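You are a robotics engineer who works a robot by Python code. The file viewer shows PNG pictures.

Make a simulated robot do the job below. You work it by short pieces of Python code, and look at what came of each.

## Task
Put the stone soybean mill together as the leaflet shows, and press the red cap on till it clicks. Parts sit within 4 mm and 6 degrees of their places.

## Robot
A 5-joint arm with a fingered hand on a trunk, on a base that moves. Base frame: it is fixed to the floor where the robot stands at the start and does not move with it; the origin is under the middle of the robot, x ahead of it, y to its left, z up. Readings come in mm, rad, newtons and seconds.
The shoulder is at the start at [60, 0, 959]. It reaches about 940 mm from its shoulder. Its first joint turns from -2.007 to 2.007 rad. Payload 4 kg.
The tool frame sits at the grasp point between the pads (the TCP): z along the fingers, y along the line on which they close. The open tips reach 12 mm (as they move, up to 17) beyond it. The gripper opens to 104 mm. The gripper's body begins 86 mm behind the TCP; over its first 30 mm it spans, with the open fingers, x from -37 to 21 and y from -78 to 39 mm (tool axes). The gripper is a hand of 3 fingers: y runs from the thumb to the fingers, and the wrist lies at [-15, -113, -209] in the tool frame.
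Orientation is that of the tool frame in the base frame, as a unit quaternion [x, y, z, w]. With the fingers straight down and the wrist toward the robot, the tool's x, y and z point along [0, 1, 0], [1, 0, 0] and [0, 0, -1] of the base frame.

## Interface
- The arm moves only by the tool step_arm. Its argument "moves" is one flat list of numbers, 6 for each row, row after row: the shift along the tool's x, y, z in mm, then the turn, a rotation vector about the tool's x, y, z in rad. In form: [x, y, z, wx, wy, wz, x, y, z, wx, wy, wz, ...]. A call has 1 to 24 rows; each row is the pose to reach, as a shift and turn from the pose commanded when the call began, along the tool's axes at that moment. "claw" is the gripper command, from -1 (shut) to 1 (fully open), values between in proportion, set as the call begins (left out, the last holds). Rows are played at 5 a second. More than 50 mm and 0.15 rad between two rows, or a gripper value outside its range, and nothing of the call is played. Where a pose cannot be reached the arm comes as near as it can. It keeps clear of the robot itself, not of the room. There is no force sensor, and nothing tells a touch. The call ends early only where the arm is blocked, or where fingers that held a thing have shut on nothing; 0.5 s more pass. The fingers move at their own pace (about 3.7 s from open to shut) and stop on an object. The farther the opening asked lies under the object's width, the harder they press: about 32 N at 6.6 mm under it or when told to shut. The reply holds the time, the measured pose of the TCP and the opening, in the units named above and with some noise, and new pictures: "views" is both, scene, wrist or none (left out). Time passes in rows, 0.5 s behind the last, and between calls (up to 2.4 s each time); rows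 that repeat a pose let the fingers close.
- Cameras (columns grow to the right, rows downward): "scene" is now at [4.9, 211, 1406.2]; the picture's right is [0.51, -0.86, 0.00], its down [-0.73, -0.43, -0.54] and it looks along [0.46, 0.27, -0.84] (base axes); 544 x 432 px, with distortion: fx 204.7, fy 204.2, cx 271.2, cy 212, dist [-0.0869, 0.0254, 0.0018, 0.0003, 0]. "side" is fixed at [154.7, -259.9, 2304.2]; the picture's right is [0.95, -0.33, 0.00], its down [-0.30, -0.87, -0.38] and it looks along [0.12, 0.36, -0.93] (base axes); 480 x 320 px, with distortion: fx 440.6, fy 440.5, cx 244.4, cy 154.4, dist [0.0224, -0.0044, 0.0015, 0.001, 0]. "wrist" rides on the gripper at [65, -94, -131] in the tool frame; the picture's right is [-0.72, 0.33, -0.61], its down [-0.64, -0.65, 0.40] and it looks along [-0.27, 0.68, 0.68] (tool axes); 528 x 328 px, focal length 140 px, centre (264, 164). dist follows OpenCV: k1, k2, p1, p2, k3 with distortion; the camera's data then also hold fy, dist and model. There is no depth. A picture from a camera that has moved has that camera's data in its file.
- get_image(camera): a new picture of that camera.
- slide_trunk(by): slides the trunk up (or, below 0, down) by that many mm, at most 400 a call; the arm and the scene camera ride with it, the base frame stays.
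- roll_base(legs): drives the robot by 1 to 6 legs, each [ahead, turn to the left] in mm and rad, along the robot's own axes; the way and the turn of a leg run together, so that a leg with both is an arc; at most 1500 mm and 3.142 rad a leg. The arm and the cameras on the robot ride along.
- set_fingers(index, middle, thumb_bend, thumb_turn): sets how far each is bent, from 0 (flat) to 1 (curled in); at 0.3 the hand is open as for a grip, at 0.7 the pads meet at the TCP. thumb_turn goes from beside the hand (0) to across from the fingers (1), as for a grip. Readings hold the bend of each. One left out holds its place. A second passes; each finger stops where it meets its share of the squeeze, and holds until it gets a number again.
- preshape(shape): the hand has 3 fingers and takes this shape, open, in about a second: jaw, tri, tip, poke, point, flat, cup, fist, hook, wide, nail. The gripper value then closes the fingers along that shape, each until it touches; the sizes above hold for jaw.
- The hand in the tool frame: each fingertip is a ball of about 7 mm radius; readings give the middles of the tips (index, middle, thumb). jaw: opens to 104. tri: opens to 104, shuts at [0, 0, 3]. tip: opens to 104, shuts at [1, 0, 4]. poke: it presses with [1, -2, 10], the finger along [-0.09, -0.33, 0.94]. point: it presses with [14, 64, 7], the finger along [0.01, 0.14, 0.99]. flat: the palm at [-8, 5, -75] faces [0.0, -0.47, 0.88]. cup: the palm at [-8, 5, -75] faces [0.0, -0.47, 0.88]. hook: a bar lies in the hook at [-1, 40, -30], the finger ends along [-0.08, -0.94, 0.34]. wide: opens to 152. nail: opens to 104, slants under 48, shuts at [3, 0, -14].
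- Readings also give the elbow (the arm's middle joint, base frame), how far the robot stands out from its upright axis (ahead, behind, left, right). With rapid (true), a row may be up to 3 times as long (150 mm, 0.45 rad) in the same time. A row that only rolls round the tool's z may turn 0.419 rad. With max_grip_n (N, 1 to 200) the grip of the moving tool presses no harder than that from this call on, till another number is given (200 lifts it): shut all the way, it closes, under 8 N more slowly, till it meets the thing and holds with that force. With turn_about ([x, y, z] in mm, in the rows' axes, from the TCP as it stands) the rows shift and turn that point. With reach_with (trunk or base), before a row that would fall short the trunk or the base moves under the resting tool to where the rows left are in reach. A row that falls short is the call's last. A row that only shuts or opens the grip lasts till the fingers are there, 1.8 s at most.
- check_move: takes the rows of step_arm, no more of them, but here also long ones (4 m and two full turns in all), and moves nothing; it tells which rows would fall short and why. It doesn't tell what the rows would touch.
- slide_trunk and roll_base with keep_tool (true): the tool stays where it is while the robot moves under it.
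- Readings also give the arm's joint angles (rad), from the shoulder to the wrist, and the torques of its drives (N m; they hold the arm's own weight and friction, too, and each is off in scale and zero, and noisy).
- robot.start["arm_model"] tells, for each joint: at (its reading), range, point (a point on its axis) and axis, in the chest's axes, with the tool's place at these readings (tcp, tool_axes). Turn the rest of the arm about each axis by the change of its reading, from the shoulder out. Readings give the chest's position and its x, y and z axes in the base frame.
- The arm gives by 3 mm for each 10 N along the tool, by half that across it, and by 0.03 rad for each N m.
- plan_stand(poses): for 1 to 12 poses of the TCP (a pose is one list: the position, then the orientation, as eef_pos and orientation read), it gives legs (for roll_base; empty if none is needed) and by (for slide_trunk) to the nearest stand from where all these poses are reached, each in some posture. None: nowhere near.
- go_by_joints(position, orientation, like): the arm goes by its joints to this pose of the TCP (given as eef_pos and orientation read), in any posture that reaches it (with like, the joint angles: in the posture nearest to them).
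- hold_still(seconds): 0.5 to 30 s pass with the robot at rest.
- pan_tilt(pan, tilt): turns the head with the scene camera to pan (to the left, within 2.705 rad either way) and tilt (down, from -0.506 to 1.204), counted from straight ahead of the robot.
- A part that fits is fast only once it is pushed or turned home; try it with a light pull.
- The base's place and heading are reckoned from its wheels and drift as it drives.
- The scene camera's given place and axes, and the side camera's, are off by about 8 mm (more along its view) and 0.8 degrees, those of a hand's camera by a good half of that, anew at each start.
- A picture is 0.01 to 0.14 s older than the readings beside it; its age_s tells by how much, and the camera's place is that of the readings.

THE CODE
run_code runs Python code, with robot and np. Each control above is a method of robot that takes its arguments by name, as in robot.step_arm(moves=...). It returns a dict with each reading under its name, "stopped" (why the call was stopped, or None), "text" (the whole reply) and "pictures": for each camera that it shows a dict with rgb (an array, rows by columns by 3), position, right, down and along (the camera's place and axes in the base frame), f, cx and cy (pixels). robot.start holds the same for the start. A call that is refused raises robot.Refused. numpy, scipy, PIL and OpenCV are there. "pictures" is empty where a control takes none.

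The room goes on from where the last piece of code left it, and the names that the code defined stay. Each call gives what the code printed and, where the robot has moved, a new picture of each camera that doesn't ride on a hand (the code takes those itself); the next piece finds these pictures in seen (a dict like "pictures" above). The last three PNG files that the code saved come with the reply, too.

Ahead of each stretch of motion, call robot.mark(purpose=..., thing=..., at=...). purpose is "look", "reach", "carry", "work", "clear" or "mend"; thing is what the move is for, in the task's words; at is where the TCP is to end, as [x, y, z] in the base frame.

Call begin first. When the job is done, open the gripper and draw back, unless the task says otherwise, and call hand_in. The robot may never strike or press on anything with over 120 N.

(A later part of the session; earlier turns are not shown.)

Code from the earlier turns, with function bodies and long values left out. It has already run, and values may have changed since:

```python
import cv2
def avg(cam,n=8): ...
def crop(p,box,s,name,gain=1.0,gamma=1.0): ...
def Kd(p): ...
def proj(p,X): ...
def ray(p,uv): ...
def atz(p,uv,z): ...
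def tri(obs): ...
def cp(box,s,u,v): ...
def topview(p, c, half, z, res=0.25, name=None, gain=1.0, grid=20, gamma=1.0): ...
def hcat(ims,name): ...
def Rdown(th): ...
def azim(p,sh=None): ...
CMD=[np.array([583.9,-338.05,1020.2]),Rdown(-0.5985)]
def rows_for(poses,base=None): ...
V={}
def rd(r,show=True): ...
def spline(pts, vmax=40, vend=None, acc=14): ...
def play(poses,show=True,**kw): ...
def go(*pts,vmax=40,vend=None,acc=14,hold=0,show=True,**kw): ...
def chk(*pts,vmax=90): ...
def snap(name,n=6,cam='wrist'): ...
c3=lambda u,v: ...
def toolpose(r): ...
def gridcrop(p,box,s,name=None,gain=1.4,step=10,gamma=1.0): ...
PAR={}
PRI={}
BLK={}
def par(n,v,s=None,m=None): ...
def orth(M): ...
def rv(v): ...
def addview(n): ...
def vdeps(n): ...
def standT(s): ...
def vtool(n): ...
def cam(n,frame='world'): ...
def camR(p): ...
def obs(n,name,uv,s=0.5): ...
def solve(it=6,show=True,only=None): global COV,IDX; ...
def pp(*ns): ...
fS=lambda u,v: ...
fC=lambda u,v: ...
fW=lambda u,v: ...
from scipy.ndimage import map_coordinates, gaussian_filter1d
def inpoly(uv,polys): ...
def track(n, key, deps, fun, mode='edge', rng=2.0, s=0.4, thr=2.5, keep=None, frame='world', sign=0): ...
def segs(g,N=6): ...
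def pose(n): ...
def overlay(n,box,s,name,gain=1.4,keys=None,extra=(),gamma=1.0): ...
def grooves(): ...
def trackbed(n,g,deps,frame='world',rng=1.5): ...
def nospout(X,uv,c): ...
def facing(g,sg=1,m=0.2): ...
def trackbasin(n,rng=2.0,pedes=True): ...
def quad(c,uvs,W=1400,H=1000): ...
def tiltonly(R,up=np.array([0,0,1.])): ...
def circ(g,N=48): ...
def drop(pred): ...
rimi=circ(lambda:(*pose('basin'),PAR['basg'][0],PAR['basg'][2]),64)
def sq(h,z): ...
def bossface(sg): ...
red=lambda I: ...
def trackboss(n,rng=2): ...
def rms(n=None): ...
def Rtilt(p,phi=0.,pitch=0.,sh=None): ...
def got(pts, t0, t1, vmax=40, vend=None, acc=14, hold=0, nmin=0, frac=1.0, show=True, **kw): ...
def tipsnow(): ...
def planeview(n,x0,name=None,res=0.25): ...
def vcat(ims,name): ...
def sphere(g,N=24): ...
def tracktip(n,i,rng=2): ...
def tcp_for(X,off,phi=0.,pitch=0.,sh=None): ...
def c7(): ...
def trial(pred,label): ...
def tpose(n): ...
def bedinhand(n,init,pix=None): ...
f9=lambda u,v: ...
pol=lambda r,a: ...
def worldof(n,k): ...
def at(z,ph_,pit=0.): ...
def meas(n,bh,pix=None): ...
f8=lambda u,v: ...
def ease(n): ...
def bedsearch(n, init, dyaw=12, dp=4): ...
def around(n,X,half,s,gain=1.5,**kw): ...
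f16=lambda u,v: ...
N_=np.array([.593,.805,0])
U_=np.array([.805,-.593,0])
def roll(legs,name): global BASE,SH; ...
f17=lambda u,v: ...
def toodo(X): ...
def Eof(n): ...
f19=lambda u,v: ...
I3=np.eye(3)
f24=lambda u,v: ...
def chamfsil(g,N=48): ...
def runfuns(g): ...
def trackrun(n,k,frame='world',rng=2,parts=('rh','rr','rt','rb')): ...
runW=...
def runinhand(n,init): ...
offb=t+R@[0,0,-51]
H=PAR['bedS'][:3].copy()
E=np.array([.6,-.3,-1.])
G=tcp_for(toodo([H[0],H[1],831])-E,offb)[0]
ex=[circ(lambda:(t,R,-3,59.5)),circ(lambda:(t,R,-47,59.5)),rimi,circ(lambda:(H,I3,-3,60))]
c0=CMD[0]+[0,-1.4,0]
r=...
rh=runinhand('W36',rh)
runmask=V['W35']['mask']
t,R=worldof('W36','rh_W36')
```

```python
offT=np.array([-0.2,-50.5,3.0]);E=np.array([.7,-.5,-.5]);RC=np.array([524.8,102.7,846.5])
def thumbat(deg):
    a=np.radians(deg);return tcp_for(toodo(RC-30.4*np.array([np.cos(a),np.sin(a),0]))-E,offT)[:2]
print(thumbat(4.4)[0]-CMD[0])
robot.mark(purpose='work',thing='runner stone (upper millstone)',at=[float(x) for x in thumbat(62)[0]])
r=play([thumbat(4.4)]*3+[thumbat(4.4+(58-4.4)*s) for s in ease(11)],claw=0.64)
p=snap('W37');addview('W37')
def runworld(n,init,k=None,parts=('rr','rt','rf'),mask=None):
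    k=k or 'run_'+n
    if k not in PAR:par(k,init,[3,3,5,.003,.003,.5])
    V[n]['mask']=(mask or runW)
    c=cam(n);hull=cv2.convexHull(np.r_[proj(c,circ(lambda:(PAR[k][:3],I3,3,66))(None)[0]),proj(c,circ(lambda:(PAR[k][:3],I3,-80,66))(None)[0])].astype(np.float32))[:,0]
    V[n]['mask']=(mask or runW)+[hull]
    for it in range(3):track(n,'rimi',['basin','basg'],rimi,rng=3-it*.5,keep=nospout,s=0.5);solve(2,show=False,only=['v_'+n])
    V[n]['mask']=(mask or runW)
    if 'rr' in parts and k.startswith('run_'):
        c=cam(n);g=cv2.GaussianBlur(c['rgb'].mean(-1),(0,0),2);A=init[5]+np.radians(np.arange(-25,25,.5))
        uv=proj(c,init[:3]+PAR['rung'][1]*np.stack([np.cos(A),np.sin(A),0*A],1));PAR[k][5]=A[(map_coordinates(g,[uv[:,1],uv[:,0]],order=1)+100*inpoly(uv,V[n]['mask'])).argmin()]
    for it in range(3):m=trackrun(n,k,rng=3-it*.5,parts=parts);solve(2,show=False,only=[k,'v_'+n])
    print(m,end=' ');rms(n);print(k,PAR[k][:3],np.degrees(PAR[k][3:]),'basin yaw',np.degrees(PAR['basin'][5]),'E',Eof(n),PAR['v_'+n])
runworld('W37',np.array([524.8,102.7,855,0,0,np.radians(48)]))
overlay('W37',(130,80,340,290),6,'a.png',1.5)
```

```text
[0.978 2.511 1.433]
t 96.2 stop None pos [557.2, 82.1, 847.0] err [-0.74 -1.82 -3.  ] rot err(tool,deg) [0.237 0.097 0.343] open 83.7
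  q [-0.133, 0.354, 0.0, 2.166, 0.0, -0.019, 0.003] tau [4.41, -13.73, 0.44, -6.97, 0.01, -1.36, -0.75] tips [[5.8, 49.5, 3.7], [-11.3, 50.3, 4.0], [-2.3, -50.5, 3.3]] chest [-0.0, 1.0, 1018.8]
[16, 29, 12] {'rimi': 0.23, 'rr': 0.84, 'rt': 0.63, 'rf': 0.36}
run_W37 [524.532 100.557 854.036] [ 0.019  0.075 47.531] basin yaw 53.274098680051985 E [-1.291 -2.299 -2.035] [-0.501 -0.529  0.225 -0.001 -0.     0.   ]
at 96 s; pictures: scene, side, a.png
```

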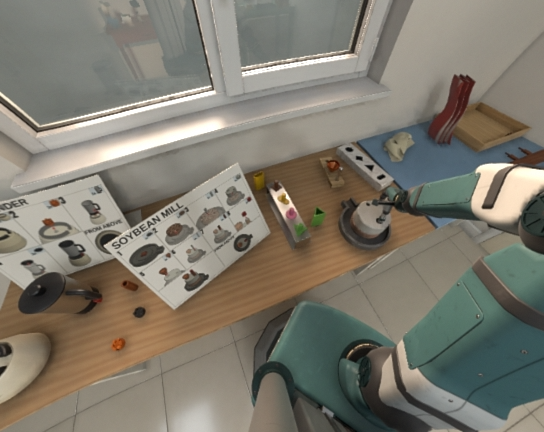

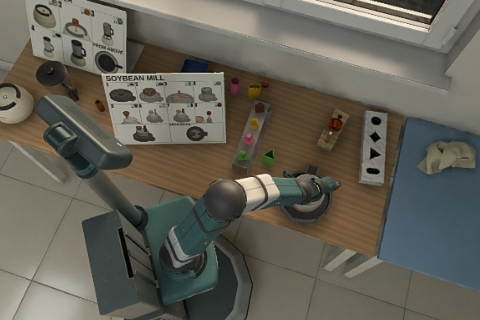

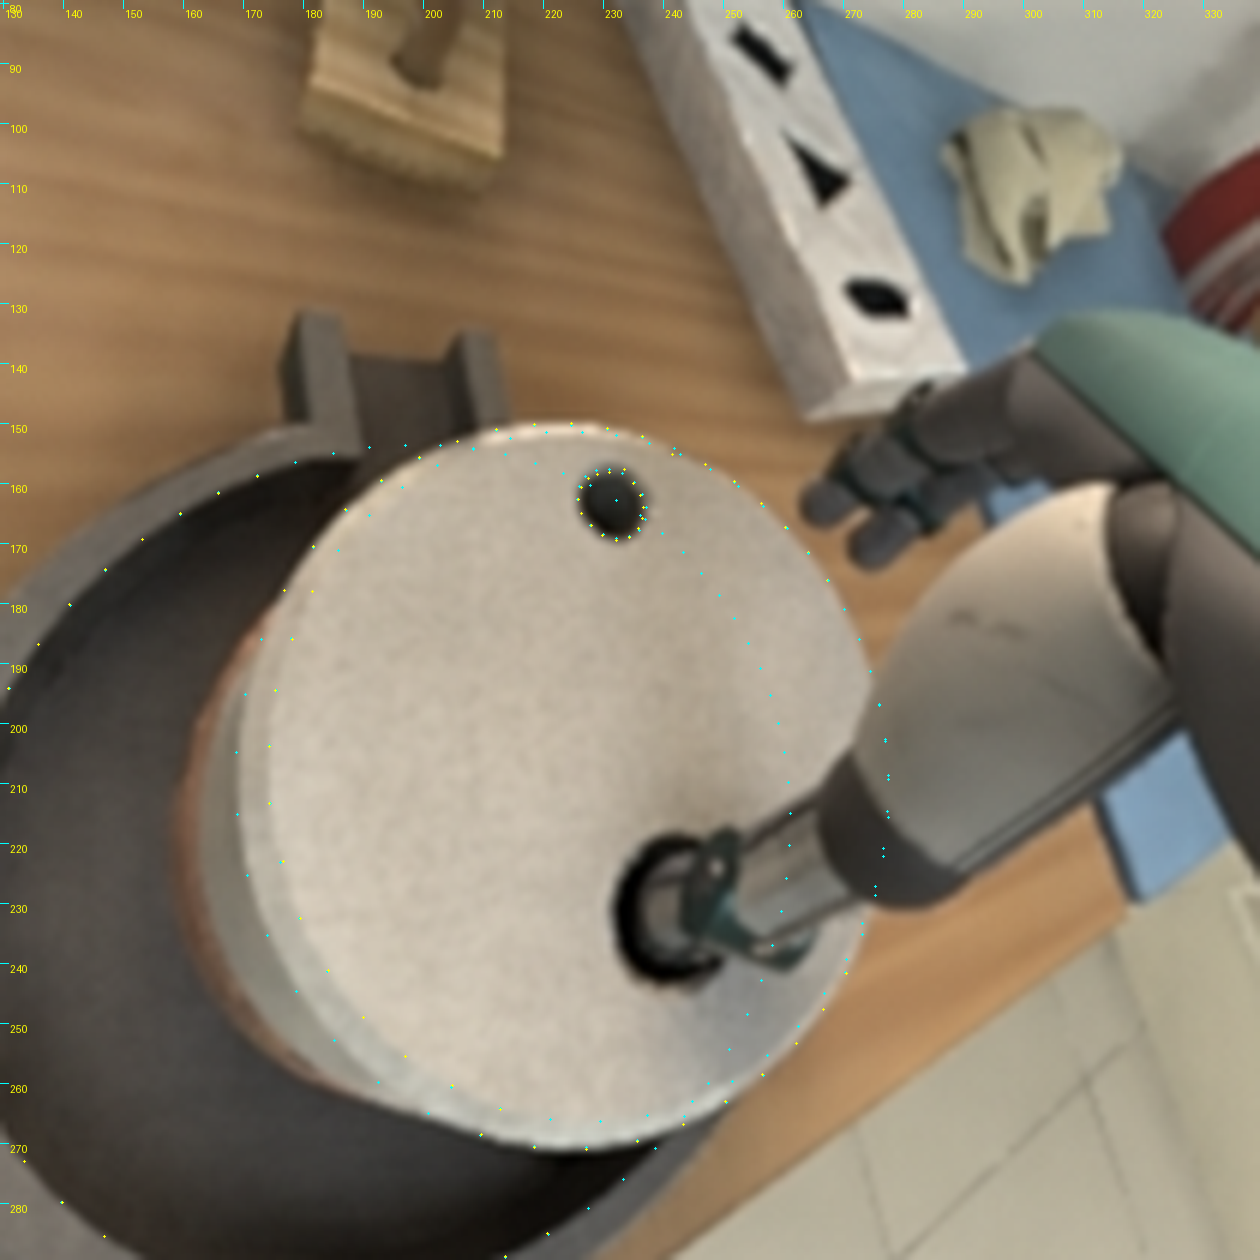

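```python
par('spg',[14.5,24,131],[4,4,6])
def spoutsegs():
    a,b,L=PAR['spg'];z=PAR['basg'][0]
    return [[[99,s*w,z],[L-4,s*w,z]] for s in(1,-1) for w in (a,b)]+[[[L,s*(a+2),z],[L,s*(b-2),z]] for s in (1,-1)]
spf=segs(lambda:(*pose('basin'),spoutsegs()),5)
def spkeep(X,uv,c):
    t,R=pose('basin');l=(X-t)@R;return np.abs(l[:,1])<PAR['spg'][1]-1
for it in range(3):
    print([int(track(n,'spout',['basin','basg','spg'],spf,rng=2.5-it*.5,s=.5,keep=spkeep)) for n in ('W11','W12','W14','W15','W25','W29','W36','W37')]);solve(2)
f6=lambda u,v:cp((130,80),6,u,v)
for k,uv in {'rackA':(502,157),'rackD':(312,85),'oval':(877,298),'sq':(762,55),'blkA':(850,383),'rodbot':(418,70)}.items():obs('W37',k,f6(*uv),0.8)
solve(3);pp('basin','spg','run_W37','v_W37','st2','bedS');print(np.degrees(PAR['basin'][5]),np.degrees(PAR['run_W37'][5]));rms('W37')
print({k[2]:f() for k,(d,f) in BLK.items() if k[0]=='pt' and k[1]=='W37'})
hcat([around(n,pose('basin')[0]+pose('basin')[1]@[110,0,42],28,9) for n in ('W25','W37','W14')],'a.png')
```

```text
[19, 17, 15, 14, 16, 13, 17, 12]
chi2/n 0.35 3062
[20, 20, 20, 18, 20, 20, 20, 20]
chi2/n 0.34 3097
[20, 20, 19, 19, 20, 20, 20, 20]
chi2/n 0.34 3097
chi2/n 0.34 3109
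basin [524.296 103.251 738.839  -0.      0.      0.929] +- [0.553 0.372 0.727 0.    0.    0.002]
spg [ 15.142  23.968 126.077] +- [0.117 4.    0.279]
run_W37 [524.451 100.552 854.105   0.001   0.001   0.834] +- [0.628 0.448 0.767 0.003 0.003 0.007]
v_W37 [-0.444 -0.201  0.423 -0.    -0.001  0.001] +- [0.362 0.357 0.374 0.002 0.002 0.002]
st2 [0.06  0.144 0.   ] +- [0.477 1.088 0.002]
bedS [524.833 102.703 804.95   -0.001  -0.002   0.925] +- [0.572 0.379 0.682 0.005 0.005 0.003]
53.2119549975999 47.7737188712377
{'rimi': 0.23, 'rr': 0.72, 'rt': 0.62, 'rf': 0.34, 'spout': 0.34}
{'rackA': array([-0.443, -0.299]), 'rackD': array([-0.346, -1.159]), 'oval': array([-0.191,  0.236]), 'sq': array([0.172, 0.013]), 'blkA': array([ 0.994, -0.567]), 'rodbot': array([-0.625,  0.536])}
at 96 s; pictures: a.png
```

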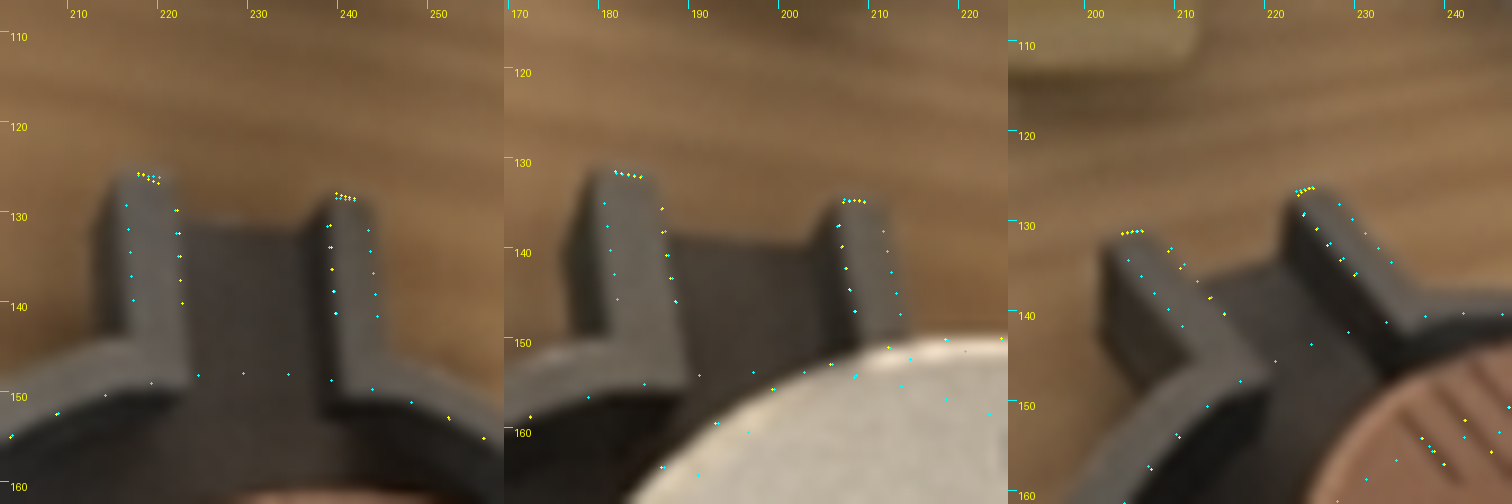

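```python
c0=CMD[0].copy();d=np.array([6.3,0.8,0.8])
r=play([(c0+d*s,Rdown(azim(c0+d*s))) for s in (.3,.7,1)])
p=snap('W38');addview('W38');runworld('W38',np.array([526,102,854.3,0,0,np.radians(53)]))
dd=PAR['run_W38'][:3]-PAR['basin'][:3];print('radial',dd@N_,'tang',dd@U_)
overlay('W38',(130,100,310,290),6,'a.png',1.5)
```

```text
t 97.3 stop None pos [562.2, 82.9, 849.1] err [-2.04 -1.82 -1.7 ] rot err(tool,deg) [0.   0.   0.25] open 86.2
  q [-0.134, 0.365, 0.0, 2.145, 0.0, -0.012, 0.0] tau [1.34, -14.98, 0.76, -8.44, -0.02, -1.74, -0.43] tips [[5.8, 49.5, 3.7], [-11.3, 50.3, 4.0], [-2.7, -52.6, 2.6]] chest [-0.1, 0.5, 1018.8]
[16, 30, 10] {'rimi': 0.19, 'rr': 0.65, 'rt': 0.87, 'rf': 0.4}
run_W38 [525.163 101.012 854.115] [-0.054 -0.012 53.6  ] basin yaw 53.2119549975999 E [-1.661 -1.707 -1.618] [-0.184 -0.147 -0.383  0.     0.     0.   ]
radial -1.2883029546107432 tang 2.0254075823178894
at 97 s; pictures: scene, side, a.png
```

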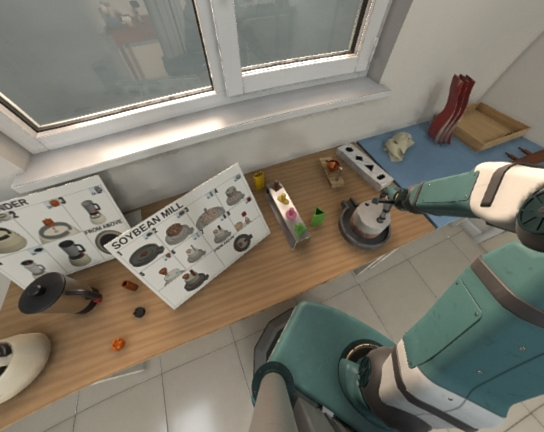

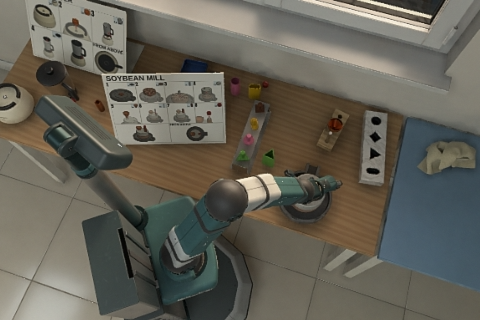

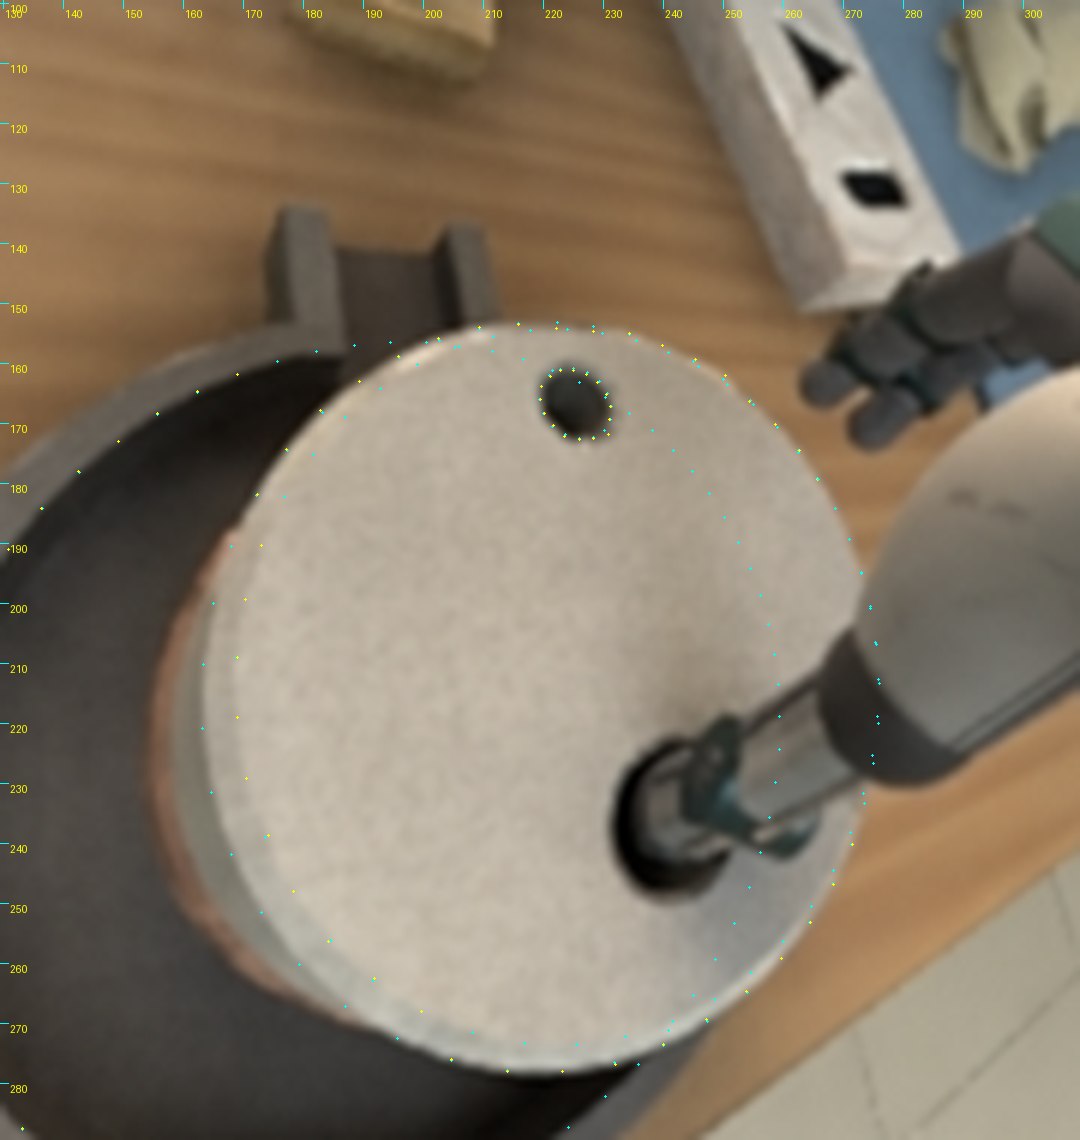

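```python
t,R=pose('run_W38');HH=t+R@[-30.4,0,0];dv=np.array([np.cos(2.0),np.sin(2.0),0])
G=tcp_for(toodo([HH[0],HH[1],846.8]+9.0*dv)-E,offT)[0];c0=CMD[0].copy()
r=play([(c0+(G-c0)*s,Rdown(azim(c0+(G-c0)*s))) for s in (.25,.55,.8,.93,1)])
p=snap('W39');addview('W39');runworld('W39',np.array([524.5,103,854.3,0,0,np.radians(53)]))
dd=PAR['run_W39'][:3]-PAR['basin'][:3];print('radial',dd@N_,'tang',dd@U_)
overlay('W39',(130,100,310,290),6,'a.png',1.5)
```

```text
t 98.8 stop None pos [553.6, 93.2, 850.6] err [1.117 0.133 0.3  ] rot err(tool,deg) [ 0.087 -0.074 -0.323] open 86.1
  q [-0.159, 0.346, 0.0, 2.171, 0.0, -0.019, -0.005] tau [-3.0, -12.3, 0.44, -4.93, -0.07, -0.64, 0.19] tips [[5.8, 49.5, 3.7], [-11.3, 50.3, 4.0], [-1.9, -47.8, 3.1]] chest [1.4, -0.2, 1017.3]
[16, 25, 10] {'rimi': 0.21, 'rr': 0.49, 'rt': 0.59, 'rf': 0.76}
run_W39 [524.26  103.749 854.293] [-0.001  0.037 53.126] basin yaw 53.2119549975999 E [ 0.99  -0.135  0.021] [ 0.483 -0.376 -0.181 -0.    -0.001  0.   ]
radial 0.37885575755918793 tang -0.3239673880778714
at 99 s; pictures: scene, side, a.png
```

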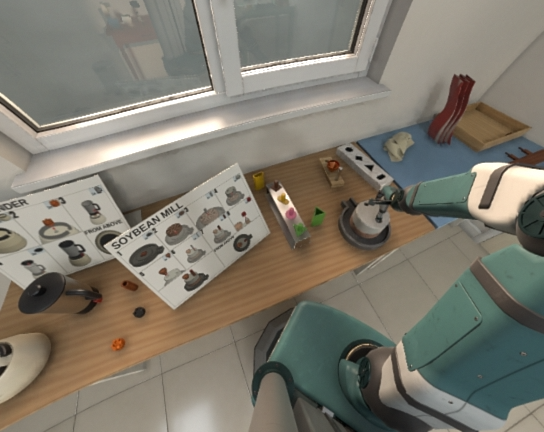

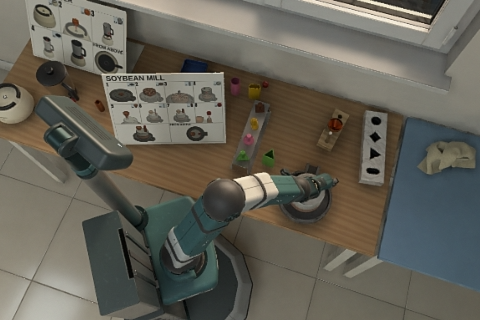

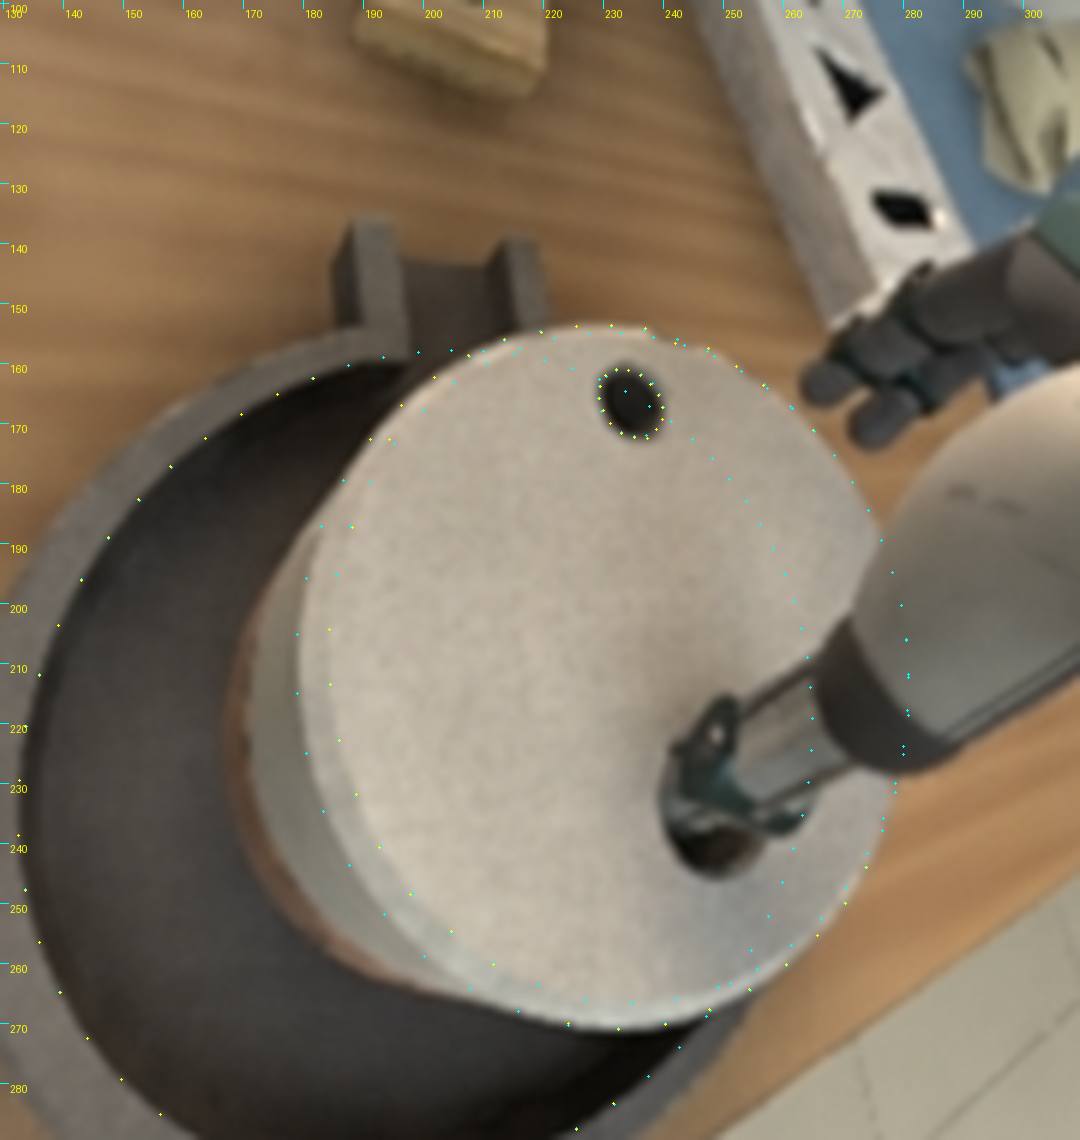

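```python
t,R=pose('run_W39');HH=t+R@[-30.4,0,0]
G0=tcp_for(toodo([HH[0],HH[1],847.5])-E,offT)[0];c0=CMD[0].copy()
robot.mark(purpose='clear',thing='runner stone (upper millstone)',at=[float(x) for x in G0+[0,0,35]])
Q=[(c0+G0)/2,G0,G0+[0,0,6],G0+[0,0,17],G0+[0,0,34]]
r=play([(q,Rdown(azim(q))) for q in Q])
p=snap('W40');addview('W40');runworld('W40',PAR['run_W39'].copy(),parts=('rr','rh','rt','rf'))
HP=PAR['hop0'][:3].copy();offH=np.array([-1.2,-1.5,3.5]);E=np.array([.6,0,-.7])
G=tcp_for(toodo(HP+[0,0,24])-E,offH)[0]
robot.mark(purpose='reach',thing='hopper',at=[float(x) for x in G-[0,0,28]])
r=go([650,200,888],G+[2,-14,48],G+[1.5,.5,15],G,vmax=36,acc=12,vend=6,claw=0.27)
p=snap('W41');addview('W41');gridcrop(p,(190,140,340,300),7,'a.png',1.7)
overlay('W40',(130,120,310,310),5,'b.png',1.3)
```

```text
t 101.1 stop None pos [555.5, 85.9, 882.2] err [ 0.28  -1.246 -2.8  ] rot err(tool,deg) [ 0.012 -0.162 -0.231] open 85.2
  q [-0.145, 0.274, 0.0, 2.15, 0.0, 0.068, -0.003] tau [0.02, -12.02, 0.13, -6.17, -0.06, -0.73, -0.08] tips [[5.8, 49.5, 3.7], [-11.3, 50.3, 4.0], [-0.1, -51.0, 2.8]] chest [1.4, 0.1, 1017.3]
[16, 16, 29, 10] {'rimi': 0.2, 'rr': 0.45, 'rh': 0.57, 'rt': 0.55, 'rf': 0.94}
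run_W40 [523.723 104.547 854.251] [ 0.132  0.057 52.04 ] basin yaw 53.2119549975999 E [ 0.838 -0.2   -2.28 ] [-0.039  0.059  0.419 -0.002  0.    -0.   ]
t 104.3 stop None pos [735.2, 322.5, 828.6] err [ 1.656 -0.601 -2.218] rot err(tool,deg) [-0.062 -0.096 -0.143] open 67.9
  q [-0.428, 0.986, 0.0, 1.082, 0.0, 0.424, -0.002] tau [-0.44, -22.11, 0.7, -7.28, -0.04, -0.69, -0.13] tips [[5.8, 39.7, 3.7], [-10.7, 40.0, 4.2], [0.1, -41.6, 3.2]] chest [1.3, 0.2, 1017.3]
at 104 s; pictures: scene, side, a.png, b.png
```

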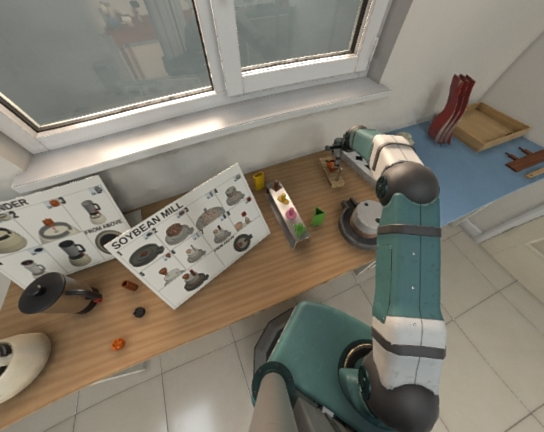

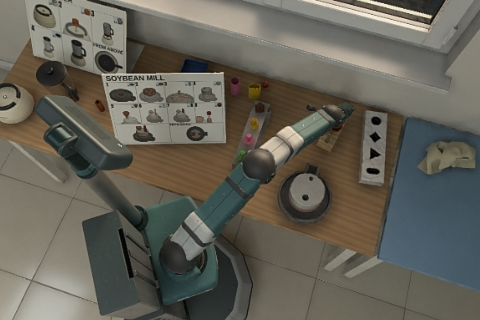

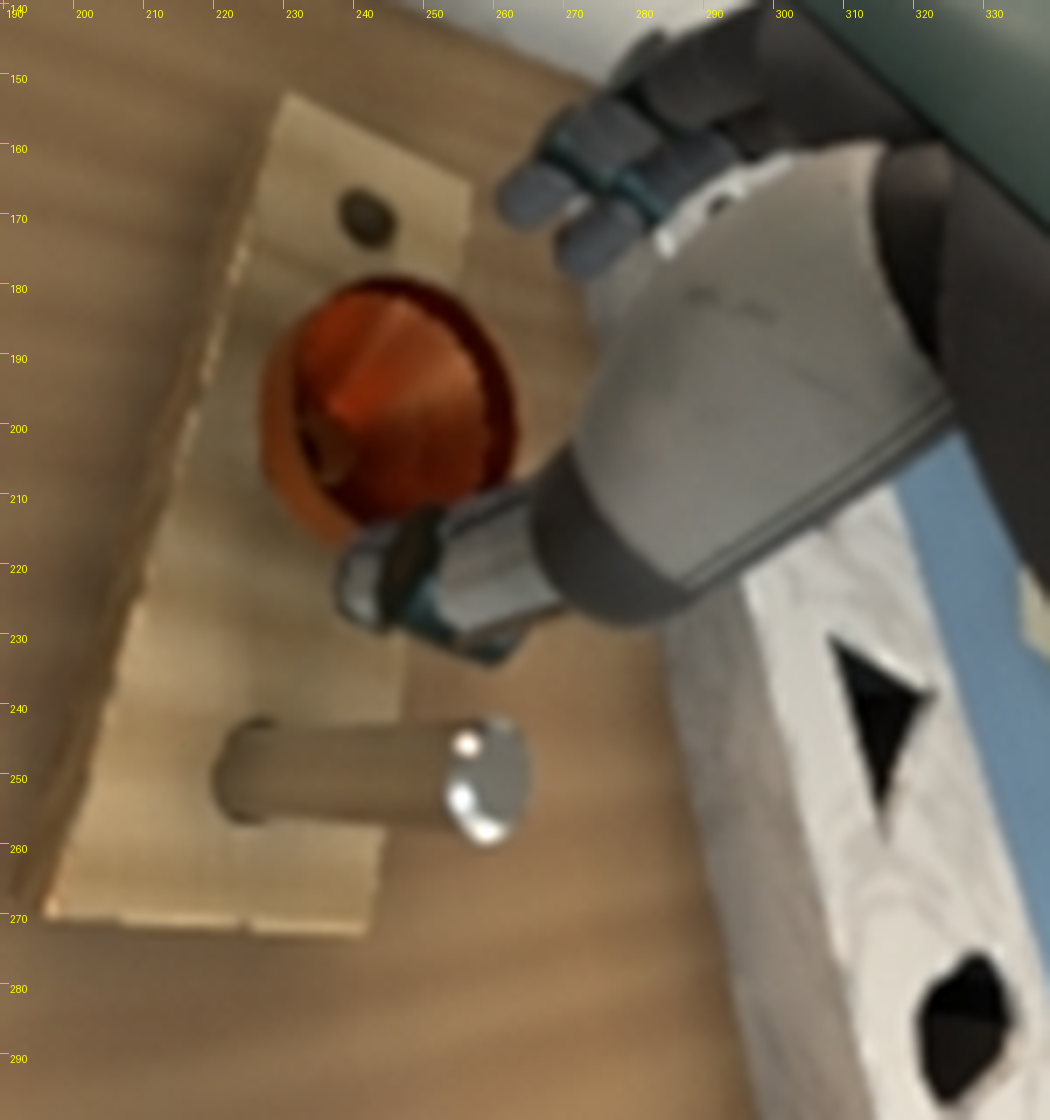

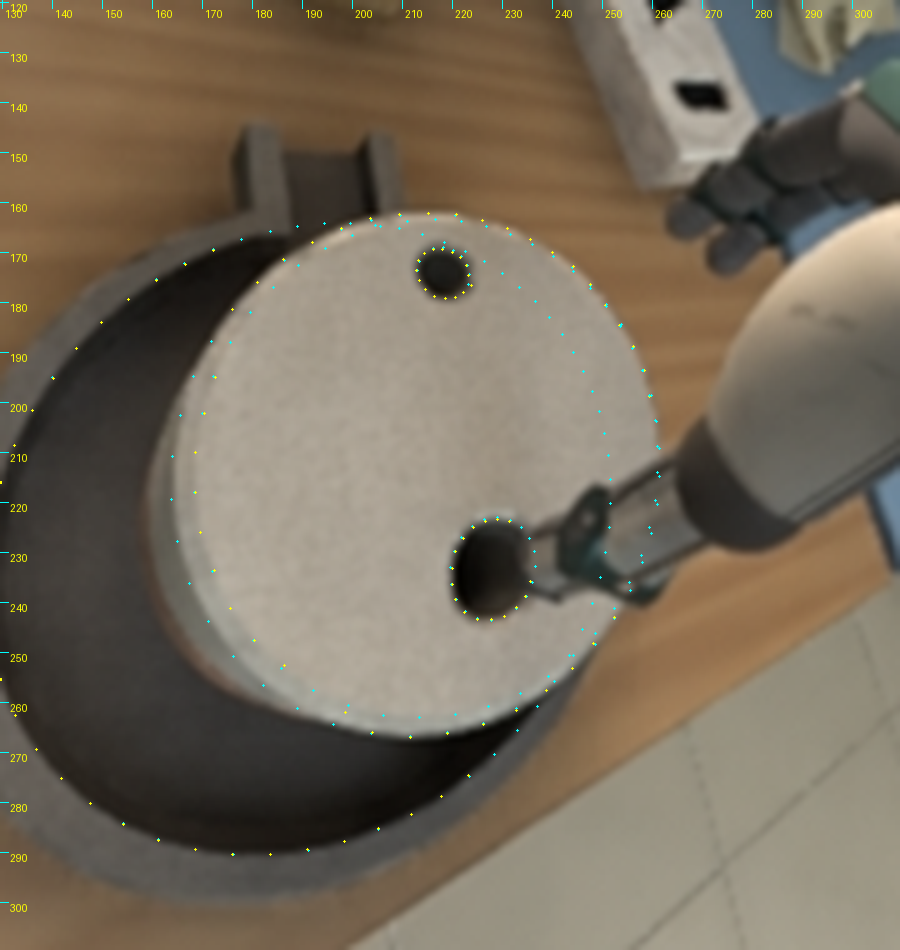

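```python
f41=lambda u,v:cp((190,140),7,u,v)
for k,uv in {'rackA':(368,936),'rackD':(47,918),'rackB':(473,185),'rackC':(287,92),'rodtop':(490,778),'rodbot':(253,771),'triC':(828,633),'triA':(883,838),'triB':(938,692)}.items():obs('W41',k,f41(*uv),0.7 if k[:3]!='tri' else 1.5)
drop(lambda k:k[0]=='tr' and k[2]=='hopt');solve(2)
par('hopg',[27.5,9,16,36,26],[3,4,4,8,3])
def trackhop(n,k,frame='world',rng=2,parts=('hi','hm','hb')):
    g=(lambda:pose(k)) if frame=='world' else (lambda:tpose(k));G_=lambda:PAR['hopg'];o=[]
    F={'hi':(circ(lambda:(*g(),0,G_()[4]),32),None,'edge',2.5),'hm':(circ(lambda:(*g(),-G_()[1],G_()[0]),32),facing(lambda:g()[0],1,.3),red,.7),'hb':(circ(lambda:(*g(),-G_()[1]+.5,G_()[4]),32),facing(lambda:g()[0],-1,.6),'edge',2.5)}
    for nm in parts:
        f,kp,md,th=F[nm];o.append(int(track(n,nm,[k,'hopg'],f,md,rng=rng,s=.5,thr=th,keep=kp,frame=frame)))
    return o
hopW=[[(235,230),(235,212),(250,208),(266,205),(273,182),(258,178),(260,160),(283,140),(300,128),(528,100),(528,328),(330,240),(260,238)]]
V['W41']['mask']=hopW
for it in range(3):print([trackhop(n,'hop0',rng=2-it*.3,parts=q) for n,q in (('W41',('hi','hm','hb')),('W19',('hi','hm','hb')),('W17',('hi',)),('W1',('hi','hm')))],tracktip('W41',0),tracktip('W41',1));solve(2)
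pp('hop0','hopg','L_rodtop','L_rodbot','v_W41','m_wrist');rms('W41')
t,R=vtool('W41');print('hop',(PAR['hop0'][:3]-t)@R,'rod',(PAR['L_rodtop']-t)@R,Eof('W41'))
overlay('W41',(210,160,290,270),10,'a.png',1.7,extra=[circ(lambda:(PAR['L_rodtop'],I3,-1,6.5),24)])
```

```text
chi2/n 0.33 3261
[[18, 5, 10], [17, 6, 12], [30], [11, 1]] 11 12
chi2/n 0.33 3394
[[23, 8, 10], [32, 10, 12], [32], [12, 1]] 11 12
chi2/n 0.32 3424
[[22, 8, 10], [32, 10, 12], [32], [13, 5]] 11 12
chi2/n 0.32 3428
hop0 [733.092 322.281 803.493   0.013  -0.001   0.   ] +- [0.76  0.512 0.749 0.008 0.007 0.   ]
hopg [27.277 11.35  16.    36.    26.169] +- [0.192 0.268 4.    8.    0.108]
L_rodtop [686.435 281.569 840.851] +- [0.808 0.569 0.801]
L_rodbot [687.11  280.986 766.389] +- [0.805 0.598 0.805]
v_W41 [ 0.012 -0.388 -0.963  0.    -0.     0.   ] +- [0.46  0.457 0.506 0.002 0.002 0.002]
m_wrist [ 1.51  -1.902 -5.056 -0.001  0.    -0.003] +- [0.437 0.395 0.774 0.002 0.002 0.001]
{'hi': 0.76, 'hm': 0.69, 'hb': 0.54, 'tip0': 0.22, 'tip1': 0.26}
hop [-0.327 -1.492 25.521] rod [-17.995 -60.788 -11.919] [ 0.601  0.091 -1.802]
at 104 s; pictures: a.png
```

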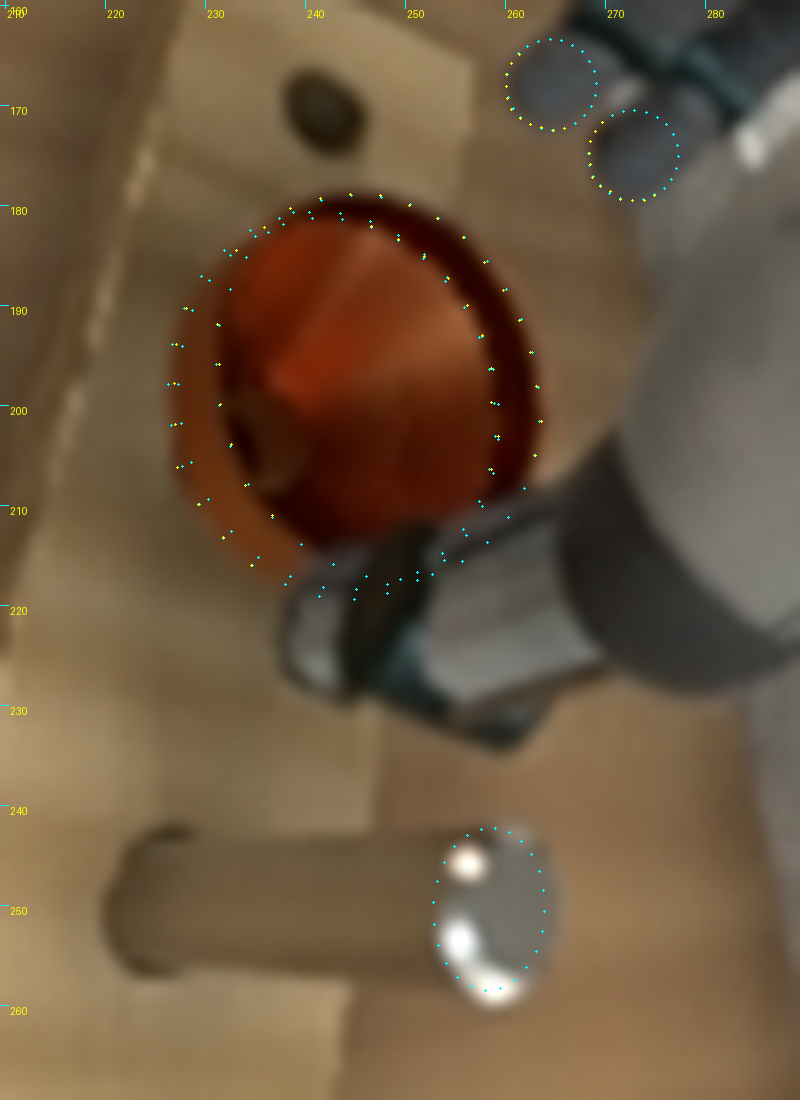

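```python
E=Eof('W41');HP=PAR['hop0'][:3].copy()
G=tcp_for(toodo(HP-[0,0,6.5])-E,[-1.2,-1.5,3.5])[0]
r=go(G,vmax=9,acc=5,vend=4,claw=0.2)
if abs(r['eef_pos'][2]-CMD[0][2]+1.8)<2.5:
    G=G-1.2*CMD[1][:,1]
    r=play([(G,CMD[1])]*4,claw=-1,max_grip_n=10)
    robot.mark(purpose='carry',thing='hopper',at=[505,81,900])
    r=go(G+[0,0,30],G+[1,4,75],G+[-10,4,118],vmax=22,acc=4,vend=10)
p=snap('W42');addview('W42');gridcrop(p,(210,160,290,250),12,'a.png',1.7)
p=snap('C42',8,'scene');addview('C42');around('C42',CMD[0]-[0,0,20],22,20,1.3).save('b.png')
```

```text
t 105.8 stop None pos [734.4, 324.1, 800.7] err [ 1.169  0.198 -1.595] rot err(tool,deg) [-0.096  0.062 -0.077] open 63.1
  q [-0.429, 1.026, 0.0, 1.091, 0.0, 0.375, -0.002] tau [0.04, -22.98, 0.34, -6.98, -0.06, -0.75, -0.06] tips [[6.4, 38.5, 4.0], [-10.3, 38.2, 4.6], [0.1, -41.6, 3.2]] chest [1.1, 0.1, 1017.3]
t 107.0 stop None pos [733.9, 323.8, 801.1] err [ 1.761  0.396 -1.195] rot err(tool,deg) [-0.255  0.028 -0.077] open 47.2
  q [-0.429, 1.023, 0.0, 1.096, 0.0, 0.374, -0.002] tau [-0.62, -22.11, 0.07, -7.27, -0.17, -0.73, -0.09] tips [[6.6, 30.4, 3.8], [-11.1, 29.7, 4.4], [-0.1, -33.6, 3.3]] chest [1.3, 0.2, 1017.3]
t 109.2 stop None pos [723.2, 328.6, 918.7] err [ 1.061  1.196 -1.595] rot err(tool,deg) [-0.255  0.026 -0.043] open 46.7
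  q [-0.44, 0.846, 0.0, 1.079, 0.0, 0.567, 0.002] tau [-0.23, -21.05, 0.17, -8.09, -0.07, -0.69, -0.1] tips [[6.6, 30.4, 3.8], [-11.2, 29.2, 3.7], [1.4, -33.3, 2.7]] chest [1.3, 0.3, 1017.3]
at 109 s; pictures: scene, side, a.png, b.png
```

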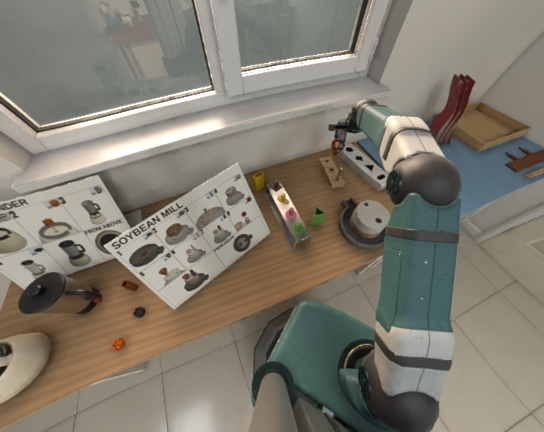

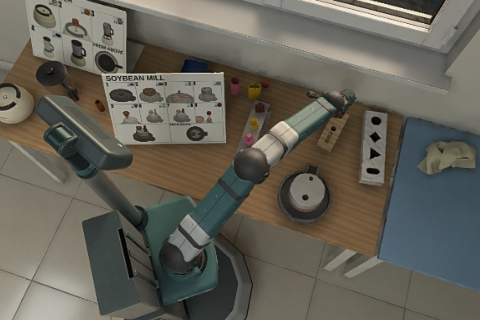

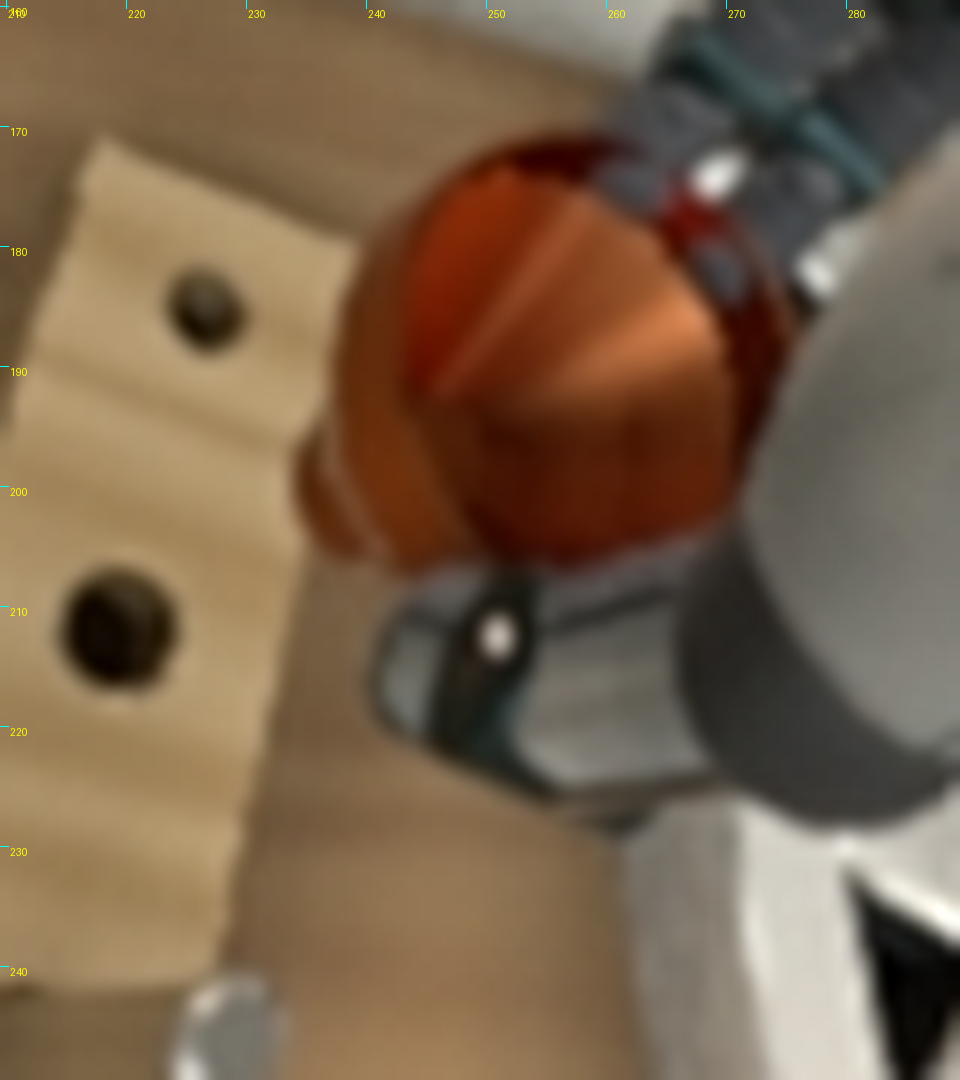

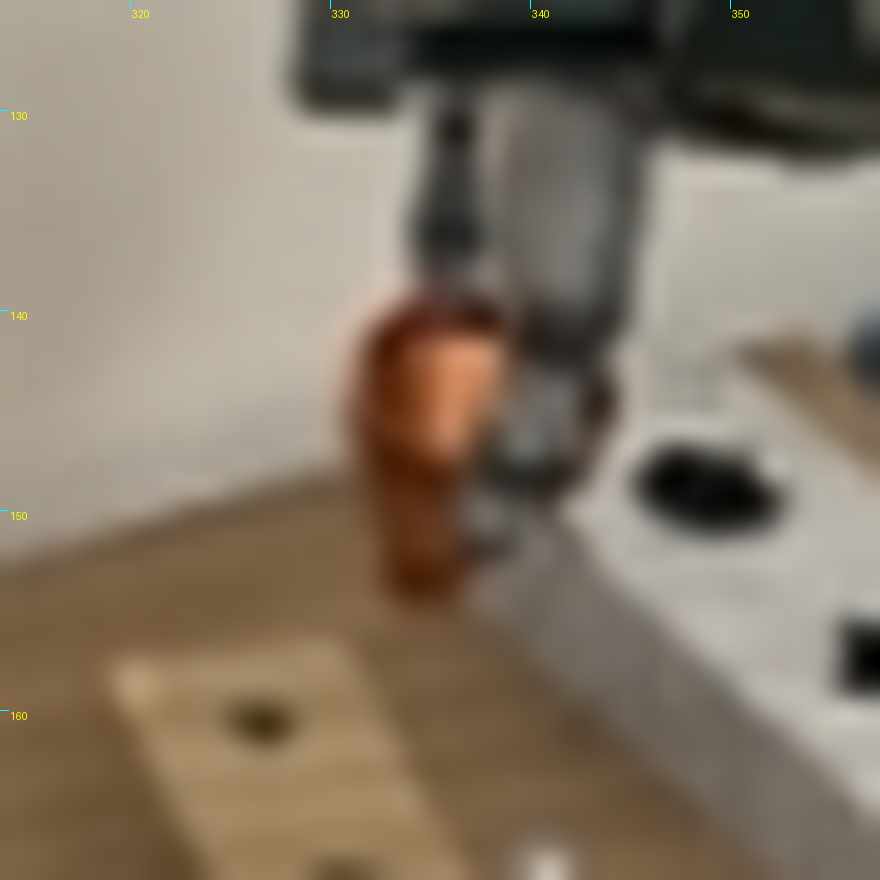

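```python
hopW2=[[(238,226),(238,207),(250,205),(268,201),(273,184),(266,187),(257,176),(260,160),(283,140),(300,128),(528,100),(528,328),(330,240),(260,234)]]
par('stem',[9.7,55],[.5,10])
def hopinhand(n,init):
    k='hh_'+n;par(k,init,[5,5,1.5,.03,.03,1e-4]);V[n]['mask']=hopW2
    for it in range(3):
        m=trackhop(n,k,'tool',rng=2.5-it*.5);solve(2,show=False,only=[k])
    for it in range(2):
        track(n,'stem',[k,'stem'],circ(lambda:(*tpose(k),-PAR['stem'][1],PAR['stem'][0]),32),red,rng=2.5,s=.5,thr=.7,keep=facing(lambda:tpose(k)[0],1,.5),frame='tool');solve(2,show=False,only=[k,'stem'])
    print(m,end=' ');rms(n);print(k,PAR[k][:3],np.degrees(PAR[k][3:]),PAR['stem'],'+-',np.sqrt(np.diag(COV)));return PAR[k].copy()
hh=hopinhand('W42',np.array([-1.,-1.2,3,0,0,0]))
t,R=tpose('hh_W42');L=PAR['stem'][1];offb=t+R@[0,0,-L]
t,R=pose('run_W40');HH=t+R@[-PAR['rung'][0],0,0];E=Eof('W40')
G=tcp_for(toodo(HH+[0,0,12])-E,offb)[0];print(G)
assert 45<L<64
r=go((CMD[0]+G)/2+[-8,8,8],G,vmax=36,acc=10,vend=7)
p=snap('W43');addview('W43');hh=hopinhand('W43',hh)
PAR['runS']=PAR['run_W40'].copy();PRI['runS']=(PAR['runS'].copy(),np.array([1,1,1,.003,.003,.02]))
runworld('W43',PAR['runS'],k='runS',mask=[[(228,215),(228,185),(250,166),(283,140),(300,128),(528,100),(528,328),(330,240),(250,234)]])
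t,R=pose('runS');HH=t+R@[-PAR['rung'][0],0,0];t,R=worldof('W43','hh_W43');print('stem-hole',t+R@[0,0,-PAR['stem'][1]]-HH,'top',t-HH)
ex=[circ(lambda:(HH,I3,0,10.5),24)]
p=snap('C43',8,'scene');addview('C43')
hcat([overlay('W43',(210,160,290,250),10,None,1.4,extra=ex),around('C43',HH+[0,0,25],20,18,1.2,extra=ex+[circ(lambda:(t,R,-PAR['stem'][1],9.7),12)])],'a.png')
```

```text
[11, 7, 3] {'hi': 1.19, 'hm': 0.94, 'hb': 0.61, 'stem': 0.22}
hh_W42 [ 1.791 -0.259  1.396] [-0.699  0.418  0.   ] [ 9.782 53.147] +- [0.471 1.769 0.877 0.409 1.217 0.012 0.012 0.   ]
[502.512  81.407 920.374]
t 112.4 stop None pos [503.2, 81.5, 918.3] err [ 0.688  0.093 -2.074] rot err(tool,deg) [ 0.087 -0.075 -0.158] open 46.8
  q [-0.148, 0.07, 0.0, 2.293, 0.0, 0.136, -0.002] tau [-0.34, -9.13, -0.1, -6.65, -0.06, -0.74, -0.04] tips [[6.6, 30.4, 3.8], [-11.2, 29.2, 3.7], [-0.5, -32.2, 2.9]] chest [1.3, 0.2, 1017.3]
[11, 7, 3] {'hi': 0.94, 'hm': 0.55, 'hb': 1.98, 'stem': 1.76}
hh_W43 [ 3.879 -0.964 -1.166] [-4.185 -1.518  0.   ] [ 9.688 52.95 ] +- [0.465 1.065 0.796 0.379 1.18  0.015 0.013 0.   ]
[16, 14, 9] {'hi': 0.94, 'hm': 0.55, 'hb': 1.98, 'stem': 1.76, 'rimi': 0.29, 'rr': 0.21, 'rt': 0.37, 'rf': 0.62}
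runS [523.36  104.605 855.212] [ 0.145  0.008 52.002] basin yaw 53.1323686121651 E [-0.009 -0.092 -1.24 ] [-0.166  0.126 -0.158  0.     0.001  0.   ]
stem-hole [ 3.831 -3.251 10.012] top [ 1.98   0.371 62.805]
at 112 s; pictures: scene, side, a.png
```

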